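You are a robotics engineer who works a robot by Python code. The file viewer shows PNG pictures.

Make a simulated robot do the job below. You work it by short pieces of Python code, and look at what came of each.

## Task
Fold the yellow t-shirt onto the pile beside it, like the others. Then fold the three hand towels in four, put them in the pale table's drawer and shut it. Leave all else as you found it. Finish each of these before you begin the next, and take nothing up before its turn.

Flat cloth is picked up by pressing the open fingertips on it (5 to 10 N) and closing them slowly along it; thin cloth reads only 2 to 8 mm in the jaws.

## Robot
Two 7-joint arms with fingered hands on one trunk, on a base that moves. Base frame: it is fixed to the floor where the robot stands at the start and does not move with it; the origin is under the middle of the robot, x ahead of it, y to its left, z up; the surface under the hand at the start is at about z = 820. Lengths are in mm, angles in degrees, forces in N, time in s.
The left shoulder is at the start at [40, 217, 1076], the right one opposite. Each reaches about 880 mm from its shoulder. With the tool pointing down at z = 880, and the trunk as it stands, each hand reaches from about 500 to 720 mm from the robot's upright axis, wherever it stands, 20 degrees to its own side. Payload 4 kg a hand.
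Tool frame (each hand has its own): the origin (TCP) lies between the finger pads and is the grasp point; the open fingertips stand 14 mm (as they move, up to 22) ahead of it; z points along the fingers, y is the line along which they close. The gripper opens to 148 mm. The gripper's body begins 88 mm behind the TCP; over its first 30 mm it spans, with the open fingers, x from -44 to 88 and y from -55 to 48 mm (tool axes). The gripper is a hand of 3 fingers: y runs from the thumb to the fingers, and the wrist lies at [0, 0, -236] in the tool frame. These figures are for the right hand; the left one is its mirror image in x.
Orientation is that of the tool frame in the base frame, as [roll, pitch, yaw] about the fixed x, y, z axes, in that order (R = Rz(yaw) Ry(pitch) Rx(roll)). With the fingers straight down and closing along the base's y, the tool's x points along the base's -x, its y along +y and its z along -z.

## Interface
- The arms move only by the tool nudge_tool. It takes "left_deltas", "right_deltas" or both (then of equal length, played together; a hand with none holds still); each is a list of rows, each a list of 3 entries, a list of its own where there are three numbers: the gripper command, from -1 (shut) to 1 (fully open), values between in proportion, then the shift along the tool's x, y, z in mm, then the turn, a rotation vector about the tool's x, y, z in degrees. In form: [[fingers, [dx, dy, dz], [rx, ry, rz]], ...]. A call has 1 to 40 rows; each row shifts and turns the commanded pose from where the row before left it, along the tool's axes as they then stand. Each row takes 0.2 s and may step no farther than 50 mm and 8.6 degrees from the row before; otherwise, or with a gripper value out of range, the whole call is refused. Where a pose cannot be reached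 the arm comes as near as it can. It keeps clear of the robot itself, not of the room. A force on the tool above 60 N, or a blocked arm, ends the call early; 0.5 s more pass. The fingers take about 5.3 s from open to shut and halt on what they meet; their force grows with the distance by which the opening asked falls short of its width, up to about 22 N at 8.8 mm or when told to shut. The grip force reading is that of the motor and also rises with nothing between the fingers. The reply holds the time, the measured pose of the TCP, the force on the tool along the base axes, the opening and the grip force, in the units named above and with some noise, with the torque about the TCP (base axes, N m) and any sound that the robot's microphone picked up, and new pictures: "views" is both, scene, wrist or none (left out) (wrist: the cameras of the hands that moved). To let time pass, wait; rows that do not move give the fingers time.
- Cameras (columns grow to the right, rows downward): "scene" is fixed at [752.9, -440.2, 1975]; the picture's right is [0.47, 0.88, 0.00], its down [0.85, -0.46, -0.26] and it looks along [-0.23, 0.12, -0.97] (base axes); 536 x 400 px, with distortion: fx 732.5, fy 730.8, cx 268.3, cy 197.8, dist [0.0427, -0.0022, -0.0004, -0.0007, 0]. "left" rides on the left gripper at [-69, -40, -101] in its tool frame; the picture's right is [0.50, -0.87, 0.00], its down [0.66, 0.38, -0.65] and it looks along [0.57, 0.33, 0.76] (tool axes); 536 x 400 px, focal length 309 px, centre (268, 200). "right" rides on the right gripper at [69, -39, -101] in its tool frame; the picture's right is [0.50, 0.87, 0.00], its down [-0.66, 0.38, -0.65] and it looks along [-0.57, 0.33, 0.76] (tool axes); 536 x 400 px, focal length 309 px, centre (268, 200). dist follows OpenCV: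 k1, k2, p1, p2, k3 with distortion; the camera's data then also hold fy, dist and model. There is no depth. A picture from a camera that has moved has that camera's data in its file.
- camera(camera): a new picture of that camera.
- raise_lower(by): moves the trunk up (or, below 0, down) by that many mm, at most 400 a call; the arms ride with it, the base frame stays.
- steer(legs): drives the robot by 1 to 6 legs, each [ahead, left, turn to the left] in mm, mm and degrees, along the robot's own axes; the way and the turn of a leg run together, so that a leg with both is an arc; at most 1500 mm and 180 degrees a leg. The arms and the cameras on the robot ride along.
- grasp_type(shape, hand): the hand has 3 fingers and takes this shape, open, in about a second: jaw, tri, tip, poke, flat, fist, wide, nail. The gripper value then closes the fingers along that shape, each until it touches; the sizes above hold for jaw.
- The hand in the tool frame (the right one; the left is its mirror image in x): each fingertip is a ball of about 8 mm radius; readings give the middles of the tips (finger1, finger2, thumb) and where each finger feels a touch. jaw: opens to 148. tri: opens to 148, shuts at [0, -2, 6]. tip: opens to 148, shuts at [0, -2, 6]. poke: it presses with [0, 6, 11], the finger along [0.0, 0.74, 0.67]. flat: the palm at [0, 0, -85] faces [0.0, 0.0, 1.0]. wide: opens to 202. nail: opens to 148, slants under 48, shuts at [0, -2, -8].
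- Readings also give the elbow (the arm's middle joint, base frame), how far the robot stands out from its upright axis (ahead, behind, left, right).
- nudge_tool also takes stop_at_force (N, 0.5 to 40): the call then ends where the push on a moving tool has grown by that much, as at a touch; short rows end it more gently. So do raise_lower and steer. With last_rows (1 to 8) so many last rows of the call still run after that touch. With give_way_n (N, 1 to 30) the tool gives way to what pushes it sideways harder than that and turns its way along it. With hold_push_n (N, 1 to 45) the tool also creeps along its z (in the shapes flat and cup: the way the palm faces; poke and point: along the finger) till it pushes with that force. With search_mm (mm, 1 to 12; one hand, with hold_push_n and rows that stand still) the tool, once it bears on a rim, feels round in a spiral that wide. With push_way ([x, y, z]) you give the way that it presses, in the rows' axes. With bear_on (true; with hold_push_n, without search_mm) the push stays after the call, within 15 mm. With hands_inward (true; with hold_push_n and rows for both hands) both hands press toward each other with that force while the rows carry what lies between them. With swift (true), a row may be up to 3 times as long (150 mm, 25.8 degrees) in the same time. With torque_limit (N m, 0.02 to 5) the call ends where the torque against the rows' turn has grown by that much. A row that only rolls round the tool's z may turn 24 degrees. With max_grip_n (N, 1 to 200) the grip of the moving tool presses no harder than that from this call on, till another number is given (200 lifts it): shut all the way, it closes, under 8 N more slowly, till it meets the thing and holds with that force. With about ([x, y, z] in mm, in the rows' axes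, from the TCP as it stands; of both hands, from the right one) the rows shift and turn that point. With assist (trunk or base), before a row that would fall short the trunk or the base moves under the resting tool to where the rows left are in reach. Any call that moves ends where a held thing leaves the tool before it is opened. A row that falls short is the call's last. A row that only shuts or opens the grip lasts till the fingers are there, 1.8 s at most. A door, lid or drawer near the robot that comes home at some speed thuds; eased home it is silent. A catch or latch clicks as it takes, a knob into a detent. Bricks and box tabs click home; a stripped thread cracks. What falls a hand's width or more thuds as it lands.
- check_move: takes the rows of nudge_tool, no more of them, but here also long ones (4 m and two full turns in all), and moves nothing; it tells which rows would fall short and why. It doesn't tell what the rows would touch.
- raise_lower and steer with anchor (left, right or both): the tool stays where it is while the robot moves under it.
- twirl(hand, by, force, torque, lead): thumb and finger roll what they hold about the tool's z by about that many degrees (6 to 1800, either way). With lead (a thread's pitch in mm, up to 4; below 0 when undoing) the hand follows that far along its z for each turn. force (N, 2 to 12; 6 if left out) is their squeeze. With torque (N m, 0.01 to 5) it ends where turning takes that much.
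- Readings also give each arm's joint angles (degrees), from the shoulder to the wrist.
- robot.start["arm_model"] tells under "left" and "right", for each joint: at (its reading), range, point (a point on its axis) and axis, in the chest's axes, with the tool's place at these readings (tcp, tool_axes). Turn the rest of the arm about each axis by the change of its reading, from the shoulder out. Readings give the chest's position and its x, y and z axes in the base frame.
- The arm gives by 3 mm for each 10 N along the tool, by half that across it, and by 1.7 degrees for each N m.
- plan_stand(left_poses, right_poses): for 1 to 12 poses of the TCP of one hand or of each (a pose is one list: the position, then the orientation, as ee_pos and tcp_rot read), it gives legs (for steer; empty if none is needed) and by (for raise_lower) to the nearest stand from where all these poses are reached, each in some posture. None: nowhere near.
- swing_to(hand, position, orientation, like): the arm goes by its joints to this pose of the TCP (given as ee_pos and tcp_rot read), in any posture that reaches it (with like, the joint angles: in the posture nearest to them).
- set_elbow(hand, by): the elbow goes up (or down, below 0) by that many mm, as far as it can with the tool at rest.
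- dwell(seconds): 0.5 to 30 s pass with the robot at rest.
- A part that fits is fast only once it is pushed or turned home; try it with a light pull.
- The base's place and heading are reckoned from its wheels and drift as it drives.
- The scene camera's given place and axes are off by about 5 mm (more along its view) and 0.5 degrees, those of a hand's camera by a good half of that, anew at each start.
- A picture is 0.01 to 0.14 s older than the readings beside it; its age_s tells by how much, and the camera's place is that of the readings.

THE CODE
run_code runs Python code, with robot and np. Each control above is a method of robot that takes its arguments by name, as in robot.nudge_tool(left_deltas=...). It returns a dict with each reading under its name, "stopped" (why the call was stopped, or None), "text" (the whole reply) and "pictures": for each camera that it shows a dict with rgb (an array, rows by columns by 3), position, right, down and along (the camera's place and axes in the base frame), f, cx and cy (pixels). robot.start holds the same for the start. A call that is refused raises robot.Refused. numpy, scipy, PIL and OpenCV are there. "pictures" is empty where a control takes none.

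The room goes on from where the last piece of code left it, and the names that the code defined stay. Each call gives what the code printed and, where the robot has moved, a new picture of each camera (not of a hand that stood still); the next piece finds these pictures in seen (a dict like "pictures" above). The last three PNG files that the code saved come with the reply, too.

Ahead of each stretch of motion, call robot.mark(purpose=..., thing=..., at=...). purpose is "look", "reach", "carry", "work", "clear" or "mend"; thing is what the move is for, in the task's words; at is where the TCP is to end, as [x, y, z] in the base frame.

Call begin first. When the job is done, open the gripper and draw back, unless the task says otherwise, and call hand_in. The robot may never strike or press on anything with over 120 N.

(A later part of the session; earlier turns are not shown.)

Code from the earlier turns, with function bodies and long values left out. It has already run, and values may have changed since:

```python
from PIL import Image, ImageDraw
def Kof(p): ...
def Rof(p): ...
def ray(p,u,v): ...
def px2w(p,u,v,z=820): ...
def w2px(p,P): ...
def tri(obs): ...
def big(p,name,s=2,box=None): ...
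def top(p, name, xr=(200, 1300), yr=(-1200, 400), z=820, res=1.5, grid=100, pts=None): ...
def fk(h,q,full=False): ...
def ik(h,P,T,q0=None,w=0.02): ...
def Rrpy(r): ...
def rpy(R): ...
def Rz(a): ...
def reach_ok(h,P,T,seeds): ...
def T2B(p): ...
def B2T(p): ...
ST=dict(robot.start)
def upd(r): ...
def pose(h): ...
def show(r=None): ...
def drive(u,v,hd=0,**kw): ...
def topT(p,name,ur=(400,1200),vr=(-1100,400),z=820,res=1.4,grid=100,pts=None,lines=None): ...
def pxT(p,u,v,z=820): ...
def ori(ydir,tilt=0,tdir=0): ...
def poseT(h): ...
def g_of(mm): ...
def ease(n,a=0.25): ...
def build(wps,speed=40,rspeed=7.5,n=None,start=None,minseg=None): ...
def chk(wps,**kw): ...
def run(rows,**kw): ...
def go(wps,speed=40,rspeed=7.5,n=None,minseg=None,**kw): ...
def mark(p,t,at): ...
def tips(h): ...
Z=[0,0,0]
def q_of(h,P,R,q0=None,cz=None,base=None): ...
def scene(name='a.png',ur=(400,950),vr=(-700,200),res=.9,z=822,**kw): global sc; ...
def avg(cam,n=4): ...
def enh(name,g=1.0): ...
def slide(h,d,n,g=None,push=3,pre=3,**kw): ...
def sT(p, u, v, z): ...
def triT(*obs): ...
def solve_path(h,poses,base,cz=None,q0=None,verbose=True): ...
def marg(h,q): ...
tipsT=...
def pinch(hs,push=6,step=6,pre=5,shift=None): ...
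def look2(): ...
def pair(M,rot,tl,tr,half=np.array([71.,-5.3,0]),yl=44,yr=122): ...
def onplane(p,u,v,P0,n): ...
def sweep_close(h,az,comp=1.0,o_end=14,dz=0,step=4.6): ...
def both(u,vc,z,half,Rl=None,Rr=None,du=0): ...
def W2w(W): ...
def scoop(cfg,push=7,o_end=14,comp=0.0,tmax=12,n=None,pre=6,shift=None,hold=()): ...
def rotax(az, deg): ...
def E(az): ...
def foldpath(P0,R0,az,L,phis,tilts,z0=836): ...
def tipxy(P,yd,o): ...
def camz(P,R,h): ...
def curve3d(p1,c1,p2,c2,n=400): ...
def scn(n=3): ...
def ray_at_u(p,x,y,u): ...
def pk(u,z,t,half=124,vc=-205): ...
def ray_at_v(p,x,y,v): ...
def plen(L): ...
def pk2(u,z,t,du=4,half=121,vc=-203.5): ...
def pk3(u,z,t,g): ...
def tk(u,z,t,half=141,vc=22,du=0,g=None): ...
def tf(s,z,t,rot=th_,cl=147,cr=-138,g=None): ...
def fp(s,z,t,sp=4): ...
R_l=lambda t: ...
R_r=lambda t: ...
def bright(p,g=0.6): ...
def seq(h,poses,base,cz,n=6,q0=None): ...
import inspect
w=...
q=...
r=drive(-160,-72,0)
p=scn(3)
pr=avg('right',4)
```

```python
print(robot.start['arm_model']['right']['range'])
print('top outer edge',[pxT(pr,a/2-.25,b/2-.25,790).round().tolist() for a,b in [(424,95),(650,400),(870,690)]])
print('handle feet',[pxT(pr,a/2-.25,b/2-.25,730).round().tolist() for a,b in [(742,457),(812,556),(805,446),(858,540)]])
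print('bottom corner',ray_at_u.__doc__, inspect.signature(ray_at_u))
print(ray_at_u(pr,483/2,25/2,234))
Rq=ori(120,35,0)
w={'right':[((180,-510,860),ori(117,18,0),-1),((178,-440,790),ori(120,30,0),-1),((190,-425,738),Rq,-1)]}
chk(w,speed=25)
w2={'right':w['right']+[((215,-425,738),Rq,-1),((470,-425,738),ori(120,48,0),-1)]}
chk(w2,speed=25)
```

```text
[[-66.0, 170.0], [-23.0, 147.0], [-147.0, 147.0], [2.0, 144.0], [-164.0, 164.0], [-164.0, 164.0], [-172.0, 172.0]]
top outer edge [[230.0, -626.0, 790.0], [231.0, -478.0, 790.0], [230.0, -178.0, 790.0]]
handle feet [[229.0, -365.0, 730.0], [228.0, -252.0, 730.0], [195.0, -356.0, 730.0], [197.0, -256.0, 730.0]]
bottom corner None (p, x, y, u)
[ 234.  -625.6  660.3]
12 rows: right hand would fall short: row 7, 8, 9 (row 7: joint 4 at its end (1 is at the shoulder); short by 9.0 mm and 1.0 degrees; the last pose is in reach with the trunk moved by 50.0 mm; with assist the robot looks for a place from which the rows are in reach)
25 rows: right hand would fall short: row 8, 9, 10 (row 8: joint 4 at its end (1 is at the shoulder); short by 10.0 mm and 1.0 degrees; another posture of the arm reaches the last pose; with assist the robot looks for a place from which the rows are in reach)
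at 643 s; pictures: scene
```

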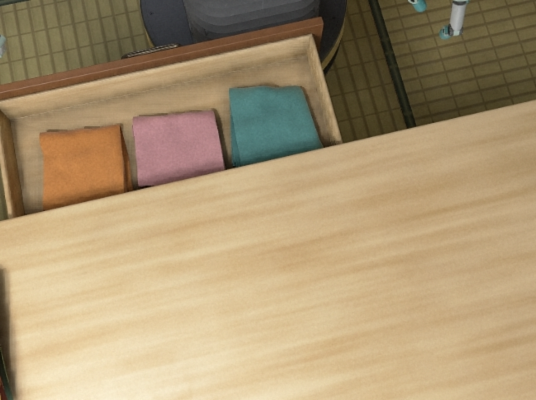

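```python
Rq=ori(120,28,0)
w={'right':[((186,-530,850),ori(117,12,0),-1),((186,-470,770),ori(120,22,0),-1),((194,-440,712),Rq,-1)]}
ok=chk(w,speed=16)
w2={'right':w['right']+[((215,-440,712),Rq,-1),((300,-440,712),ori(120,40,0),-1),((470,-440,712),ori(120,45,0),-1)]}
ok2=chk(w2,speed=25)
if ok and ok2:
    mark('reach','drawer',(194,-440,712))
    r=go(w,speed=16); show(r); print(tipsT('right'))
    p=scn(3); big(p,'s.png',2)
```

```text
18 rows: right hand would fall short: row 17 (row 17: joint 5 at its end (1 is at the shoulder); short by 7.0 mm and 1.0 degrees; another posture of the arm reaches the last pose; with assist the robot looks for a place from which the rows are in reach)
25 rows: right hand would fall short: row 14, 15, 16 (row 14: joint 5 at its end (1 is at the shoulder); short by 21.0 mm and 3.0 degrees; another posture of the arm reaches the last pose; with assist the robot looks for a place from which the rows are in reach)
at 643 s; pictures: scene
```

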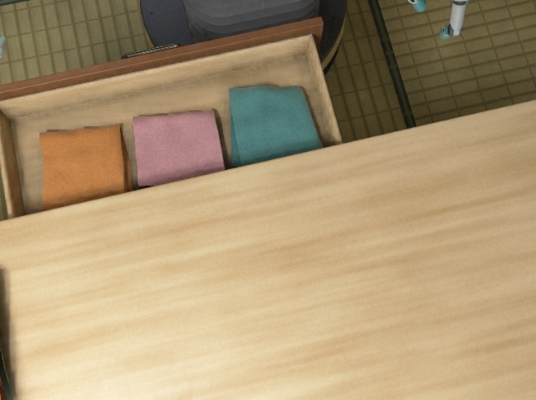

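```python
for v,z,t0,t1,t2,td in [(-440,725,22,27,35,0),(-460,725,22,28,35,0),(-450,725,25,32,38,-20),(-480,725,25,32,38,0),(-440,725,20,24,30,0)]:
    print(v,z,t0,t1,t2,td)
    w={'right':[((186,-535,850),ori(117,10,td),-1),((184,v-30,775),ori(120,t0-5,td),-1),((190,v,z),ori(120,t0,td),-1)]}
    w2={'right':w['right']+[((215,v,z),ori(120,t0,td),-1),((320,v,z),ori(120,t1,td),-1),((470,v,z),ori(120,t2,td),-1)]}
    chk(w2,speed=18)
```

```text
-440 725 22 27 35 0
34 rows: every row is in reach
-460 725 22 28 35 0
33 rows: every row is in reach
-450 725 25 32 38 -20
34 rows: right hand would fall short: row 15 (row 15: joint 4, 5 at its end (1 is at the shoulder); short by 13.0 mm and 2.0 degrees; another posture of the arm reaches the last pose; with assist the robot looks for a place from which the rows are in reach)
-480 725 25 32 38 0
33 rows: every row is in reach
-440 725 20 24 30 0
34 rows: every row is in reach
at 643 s; pictures: scene
```

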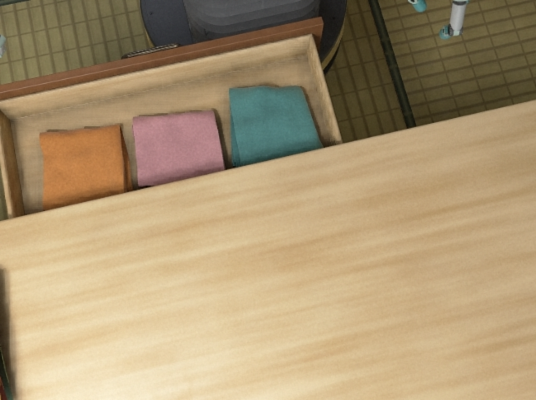

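```python
v,z=-440,722
mark('reach','drawer',(190,v,z))
w={'right':[((186,-535,850),ori(117,10,0),-1),((184,v-30,775),ori(120,17,0),-1),((190,v,z),ori(120,22,0),-1)]}
w2={'right':w['right']+[((215,v,z),ori(120,22,0),-1),((320,v,z),ori(120,27,0),-1),((470,v,z),ori(120,35,0),-1)]}
if chk(w2,speed=18):
    r=go(w,speed=16); show(r); print(tipsT('right'))
```

```text
34 rows: every row is in reach
t 647.4 robot uv [-159.4  -74.6] hd 0.1 chest z 1070.9
left uvz [350.4 149.9 948.8] ydir 170.4 z [0.09, -0.01, -1.0] open 51.5 gf 0.1 F [-0.3  0.   0. ] q [110, 43, -98, 102, -114, 109, 13]
right uvz [ 190.1 -439.6  722.5] ydir 118.2 z [0.37, 0.0, -0.93] open 0.0 gf 2.8 F [ 0.6 -0.7  0.8] q [69, 84, -100, 139, -158, 72, 108]
[[ 185.7 -438.4  713.1]
 [ 195.8 -432.4  718.3]
 [ 194.8 -444.8  718.3]]
at 647 s; pictures: scene, right
```

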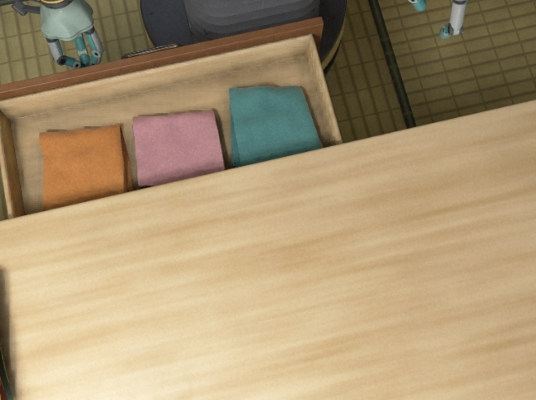

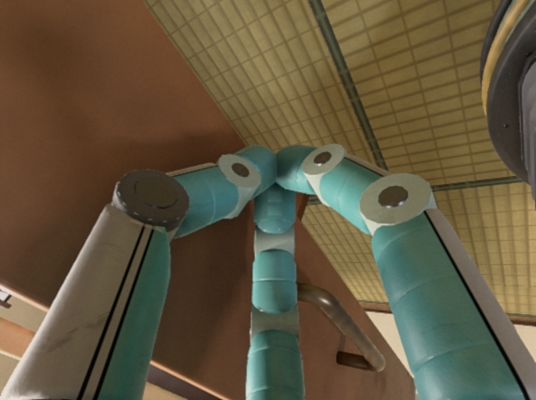

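```python
mark('work','drawer',(463,v,z))
w={'right':[((215,v,z),ori(119,22,0),-1),((320,v,z),ori(120,27,0),-1),((430,v,z),ori(120,34,0),-1)]}
if chk(w,speed=12,minseg=[4,0,0]):
    r=go(w,speed=12,minseg=[4,0,0]); show(r); print(tipsT('right')); print([l for l in r['text'].split('\n') if 'touch' in l or 'sound' in l or 'heard' in l])
    p=scn(3); big(p,'s.png',2)
```

```text
27 rows: every row is in reach
t 653.4 robot uv [-159.4  -74.6] hd 0.1 chest z 1070.9
left uvz [350.3 150.1 948.9] ydir 170.4 z [0.09, -0.01, -1.0] open 51.5 gf 0.1 F [-0.3  0.5 -0.4] q [110, 43, -98, 102, -114, 109, 13]
right uvz [ 428.4 -440.3  721.4] ydir 115.5 z [0.55, -0.01, -0.83] open 0.0 gf 6.1 F [-3.6 -0.5  0.8] q [74, 60, -96, 100, -147, 58, 101]
[[ 425.9 -439.2  711.3]
 [ 432.4 -432.5  716.5]
 [ 432.7 -443.7  718.7]]
[]
at 653 s; pictures: scene, right, s.png
```

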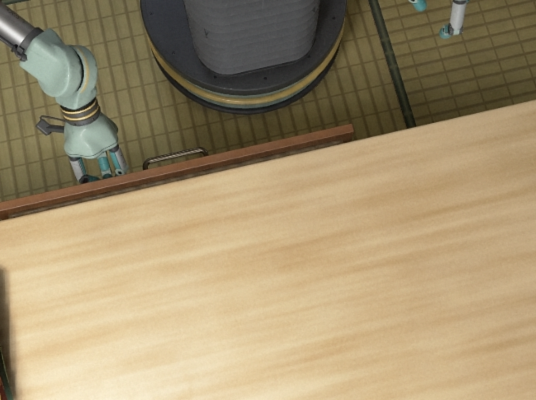

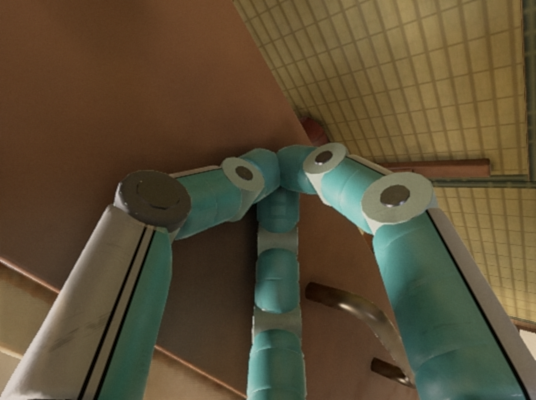

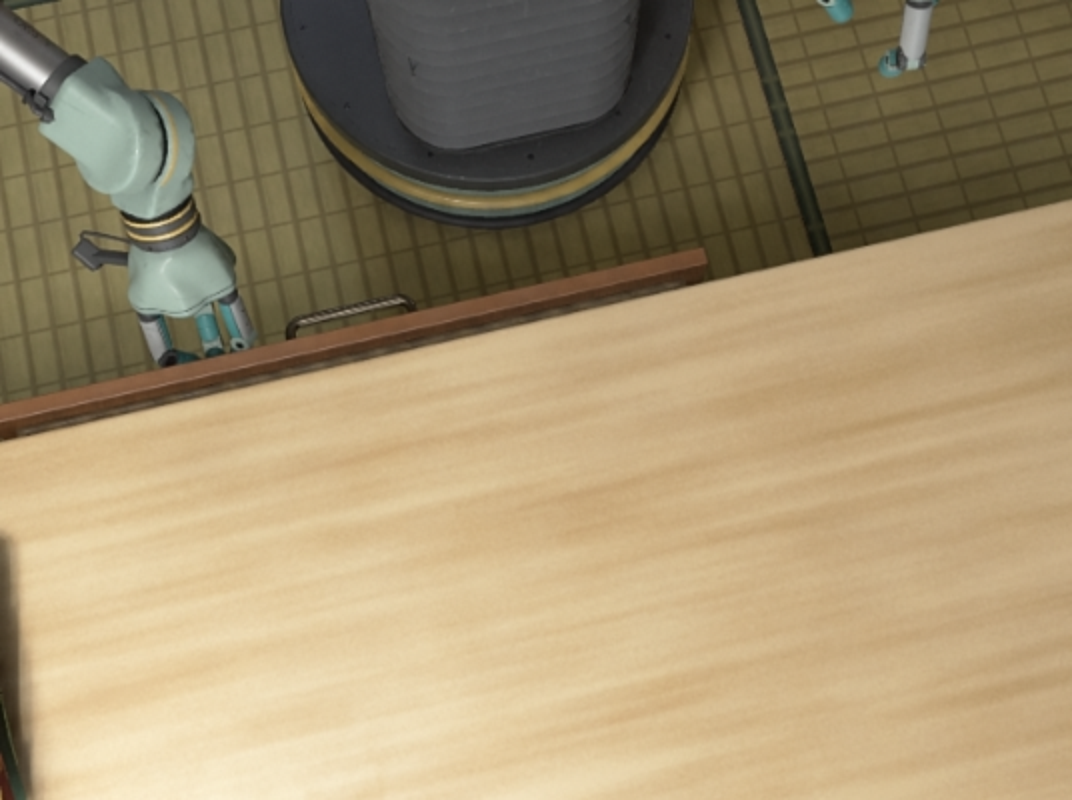

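```python
print('panel top outer', [pxT(p,a/2-.25,b/2-.25,790).round().tolist() for a,b in [(0,405),(350,329),(703,250)]])
P,R=poseT('right')
rows={'right':[[-1,(R.T@np.array([3.,0,0])).tolist(),Z]]*8+[[-1,(R.T@np.array([1.6,0,0])).tolist(),Z]]*16}
r=run(rows,stop_at_force=10); show(r); print(r['text'])
p=scn(3); big(p,'s.png',2)
```

```text
panel top outer [[443.0, -606.0, 790.0], [444.0, -311.0, 790.0], [445.0, -2.0, 790.0]]
STOPPED stopped in row 24 (right hand): the force on the tool changed by as much as was asked; the commanded pose now lies on the row's line, as far along as the tool got
STOPPED stopped in row 24 (right hand): the force on the tool changed by as much as was asked; the commanded pose now lies on the row's line, as far along as the tool got
t 659.0 robot uv [-159.2  -74.5] hd 0.1 chest z 1070.3
left uvz [350.8 150.1 948.4] ydir 170.4 z [0.08, -0.01, -1.0] open 51.5 gf 0.0 F [-0.5  0.8  0.1] q [110, 43, -98, 102, -114, 109, 13]
right uvz [ 472.7 -440.8  721.7] ydir 115.5 z [0.55, -0.01, -0.84] open 0.0 gf 22.3 F [-3.2 -2.2  0.7] q [76, 55, -97, 89, -140, 55, 96]
time_s: 659.0
left_ee_pos: [377.4, 56.2, 948.4]
left_tcp_rot: [-175.2, 0.4, -114.3]
left_wrist_force: [-0.3, 0.9, 0.1]
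left_ft_torque: [-0.14, -0.05, -0.03]
left_opening: 51.5
left_gripper_force: 0.0
left_shape: jaw
left_fingertips: [[-29.4, 16.3, 5.1], [28.8, 17.0, 5.5], [0.3, -33.9, 6.2]]
left_joint angles: [109.8, 43.1, -97.9, 101.7, -113.8, 109.0, 13.3]
left_elbow: [244.0, 321.0, 1165.0]
right_ee_pos: [345.4, -546.3, 721.7]
right_tcp_rot: [-161.4, 28.2, -160.2]
right_wrist_force: [-3.7, -1.3, 0.7]
right_ft_torque: [0.18, 0.26, 0.07]
right_opening: 0.0
right_gripper_force: 22.3
right_shape: jaw
right_fingertips: [[6.0, 4.8, 7.1], [-4.5, 6.7, 5.0], [0.0, -3.3, 4.9]]
right_touch: [-, [-25.2, 10.6, -4.4], -]
right_joint angles: [76.2, 54.8, -96.7, 89.4, -139.9, 55.4, 96.0]
right_elbow: [-38.0, -579.0, 1012.0]
right joints allow a turn about the tool's z of: [110.0, -300.0]
trunk travel left (down, up): [-241.0, 265.0]
robot x, y, heading: [-172.9, -31.7, -14.6]
stands out: [650.0, 280.0, 510.0, 570.0]
chest position: [-166.0, -31.2, 1070.3]
chest axes: [[0.967, -0.2547, -0.0041], [0.2547, 0.967, 0.0007], [0.0038, -0.0018, 1.0]]
stops so far: 1
stopped in row 24 (right hand): the force on the tool changed by as much as was asked; the commanded pose now lies on the row's line, as far along as the tool got
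at 659 s; pictures: scene, right, s.png
```

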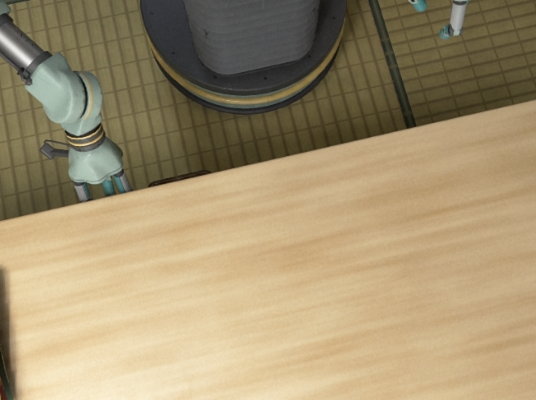

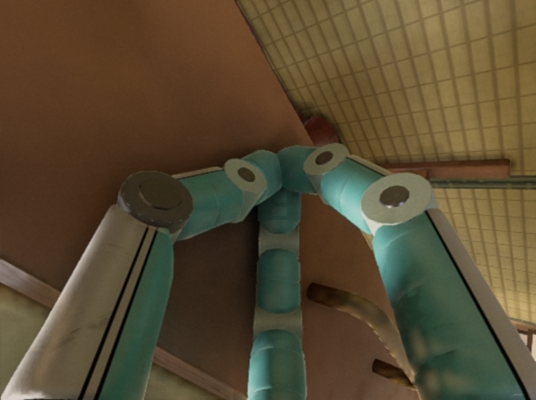

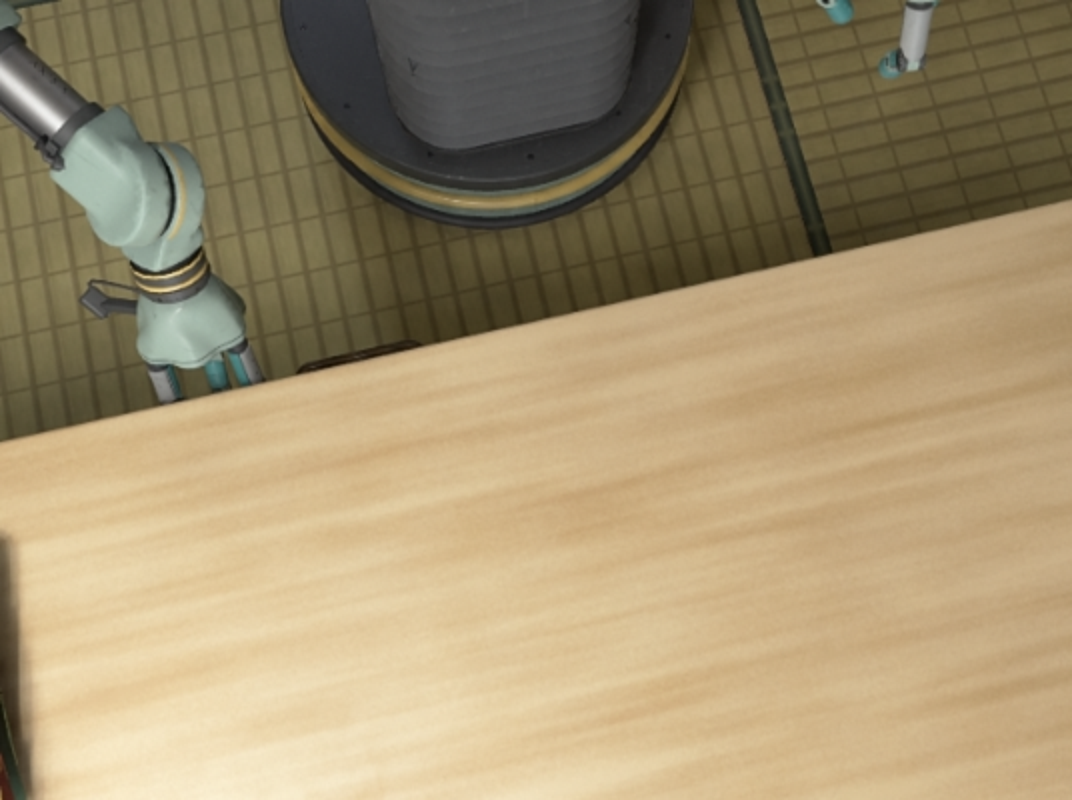

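```python
p=scn(6)
p0=robot.start['pictures']['scene']
box=(135,155,225,200)
a=Image.fromarray(p0['rgb']).crop(box).resize((1080,540),Image.BICUBIC); b=Image.fromarray(p['rgb']).crop(box).resize((1080,540),Image.BICUBIC)
o=Image.new('RGB',(1080,1090)); o.paste(a,(0,0)); o.paste(b,(0,550)); o.save('o.png')
big(p0,'s0.png',2)
```

```text
at 659 s; pictures: o.png, s0.png
```

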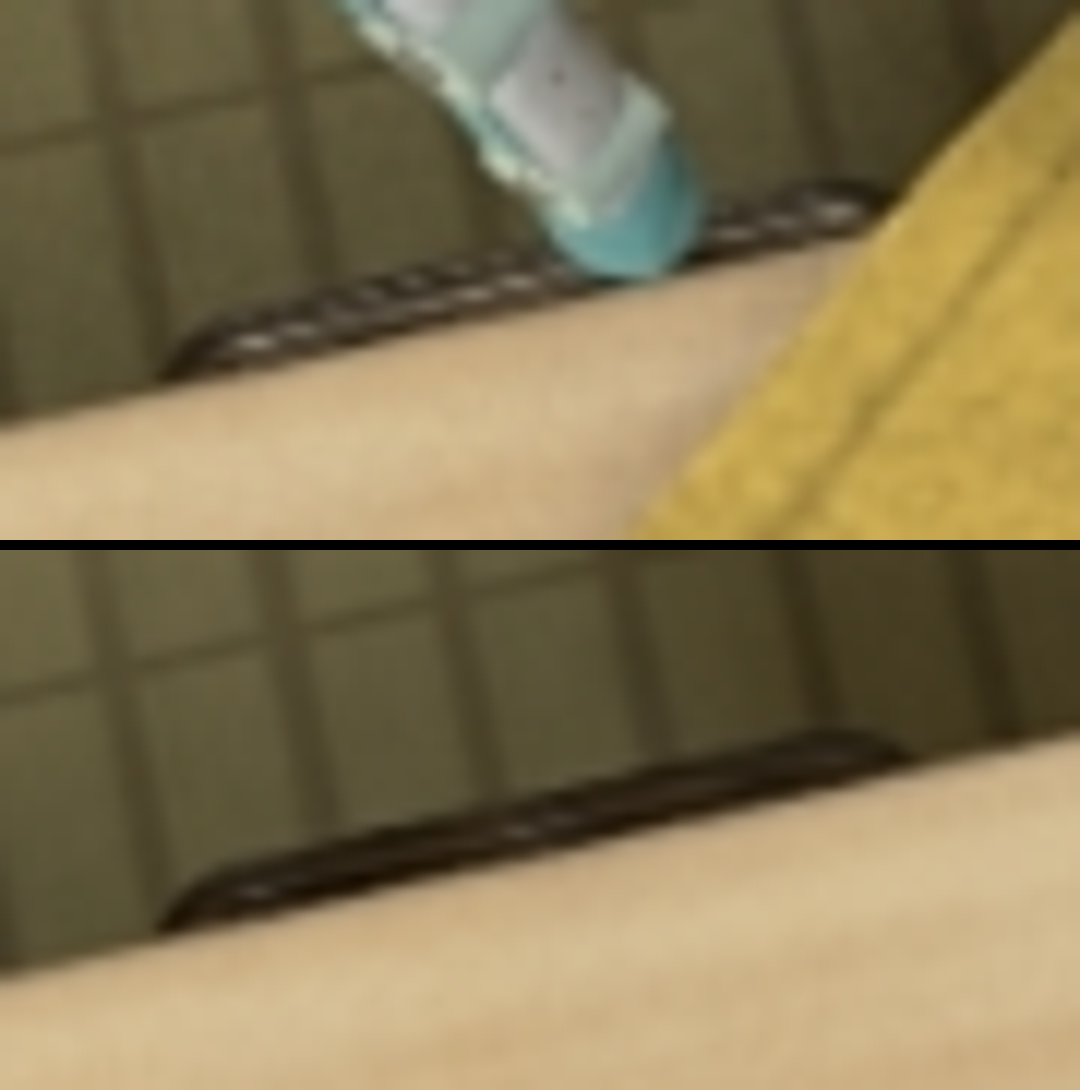

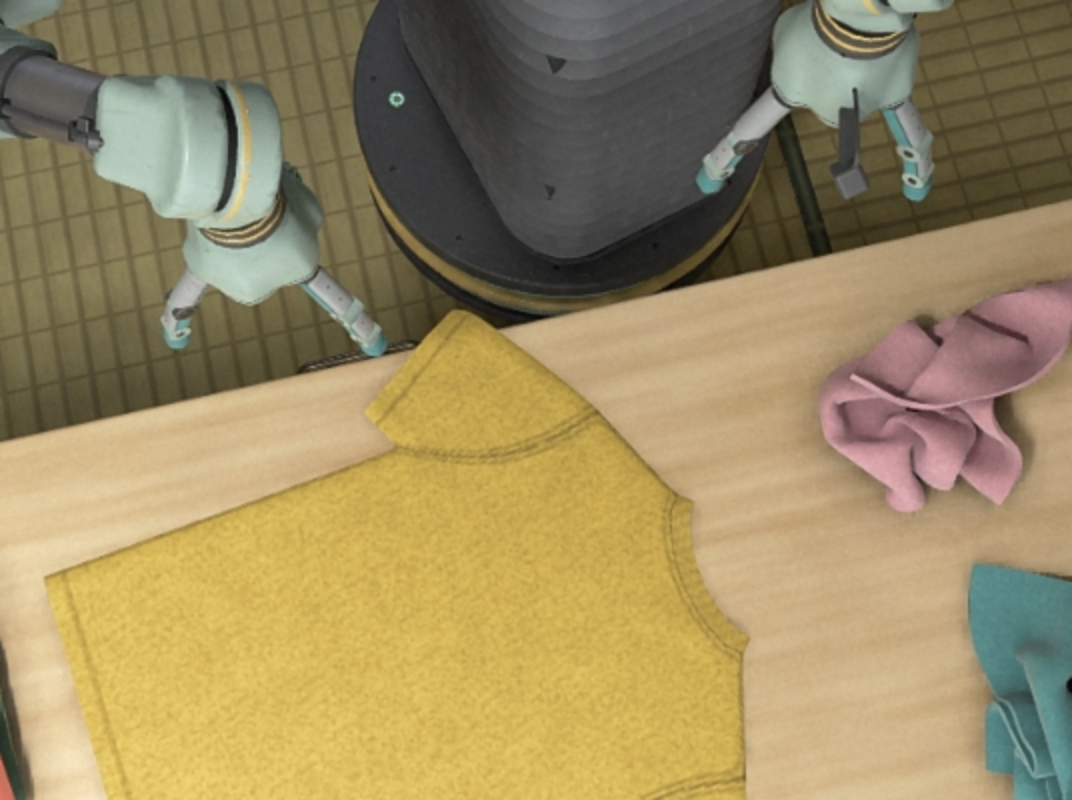

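```python
mark('clear','drawer',(300,-450,950))
Pl,Rl=poseT('left')
w={'right':[((405,-441,730),ori(116,32,0),-1),((335,-445,820),ori(95,22,-5),1),((300,-450,950),ori(52,15,-20),1)],
   'left':[(Pl,Rl,1)]*3}
if chk(w,speed=22,rspeed=5):
    r=go(w,speed=22,rspeed=5); show(r)
    r=upd(robot.dwell(seconds=2.5)); show(r)
    p=scn(4); big(p,'s.png',2)
    pr=avg('right',5); big(pr,'r.png',2)
```

```text
21 rows: every row is in reach
t 663.7 robot uv [-159.4  -74.6] hd 0.1 chest z 1070.1
left uvz [350.5 150.1 948.8] ydir 170.4 z [0.09, -0.01, -1.0] open 147.2 gf 0.1 F [-0.2  0.8 -0.2] q [110, 43, -98, 102, -114, 109, 13]
right uvz [ 298.4 -450.6  948.4] ydir 52.9 z [0.25, -0.08, -0.96] open 147.9 gf 0.0 F [0.5 0.8 0.6] q [104, 69, -86, 117, -133, 119, 135]
t 666.2 robot uv [-159.4  -74.6] hd 0.1 chest z 1070.1
left uvz [350.5 150.1 948.7] ydir 170.4 z [0.09, -0.01, -1.0] open 147.2 gf 0.1 F [-0.2  0.8 -0.2] q [110, 43, -98, 102, -114, 109, 13]
right uvz [ 298.8 -450.7  948.4] ydir 52.9 z [0.25, -0.08, -0.96] open 147.9 gf 0.1 F [0.6 0.7 0.6] q [104, 69, -86, 117, -133, 119, 135]
at 666 s; pictures: scene, right, left, s.png, r.png
```

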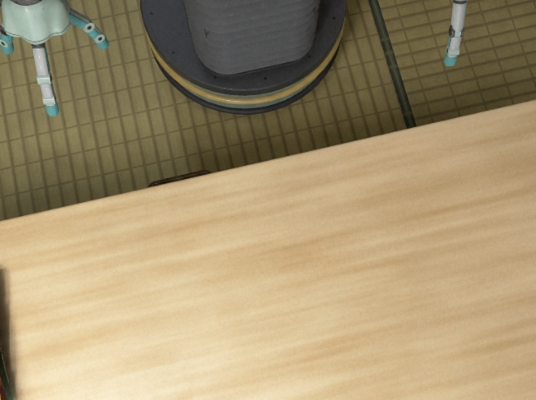

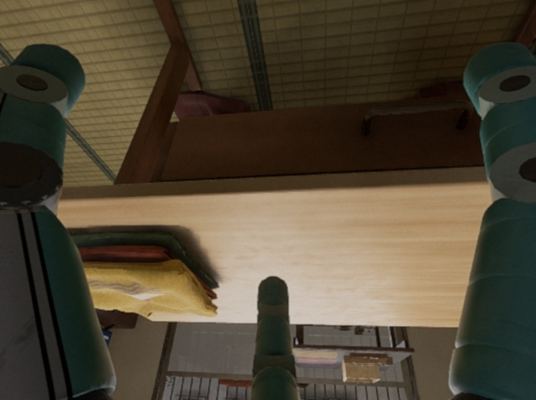

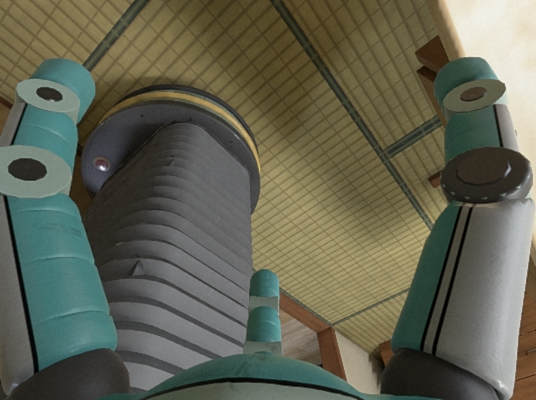

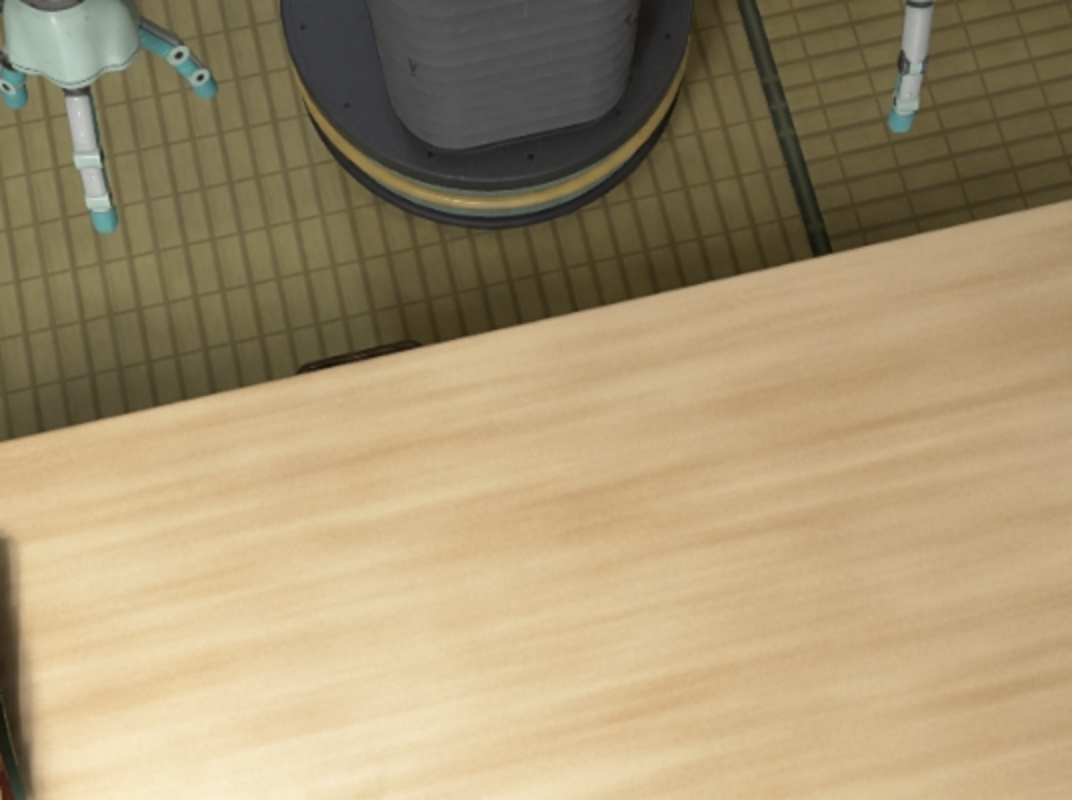

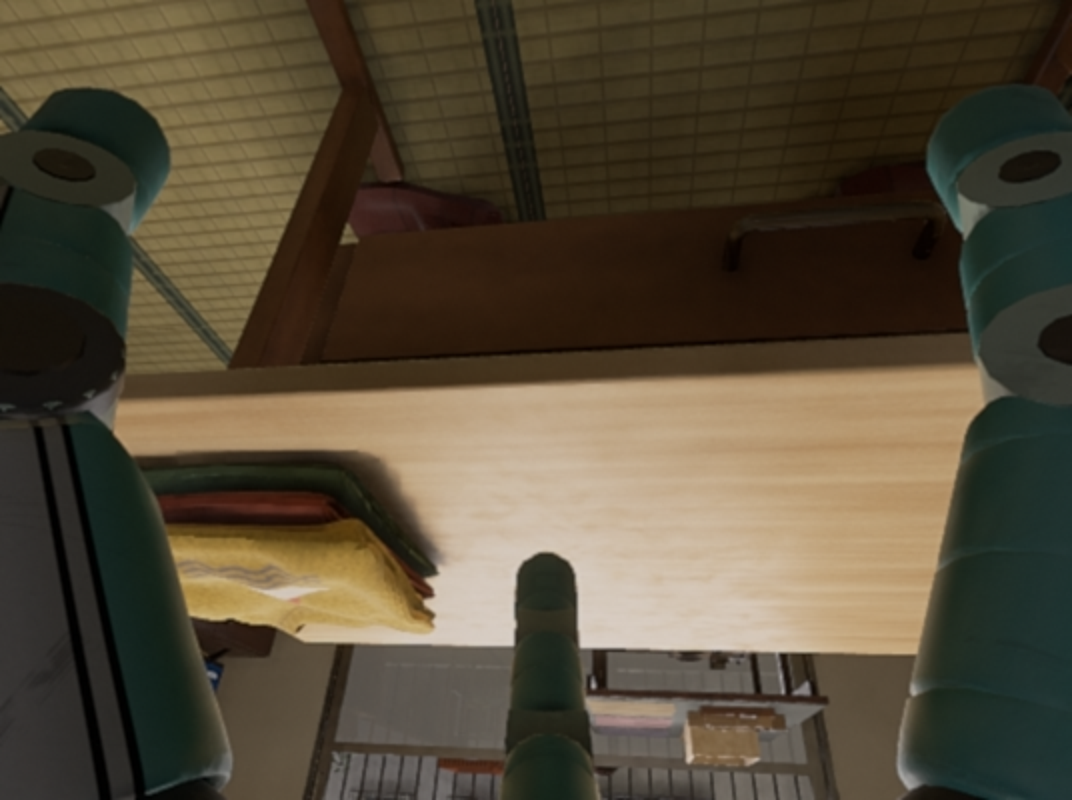

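Request:
hand_in()

```text
Handed in.
```

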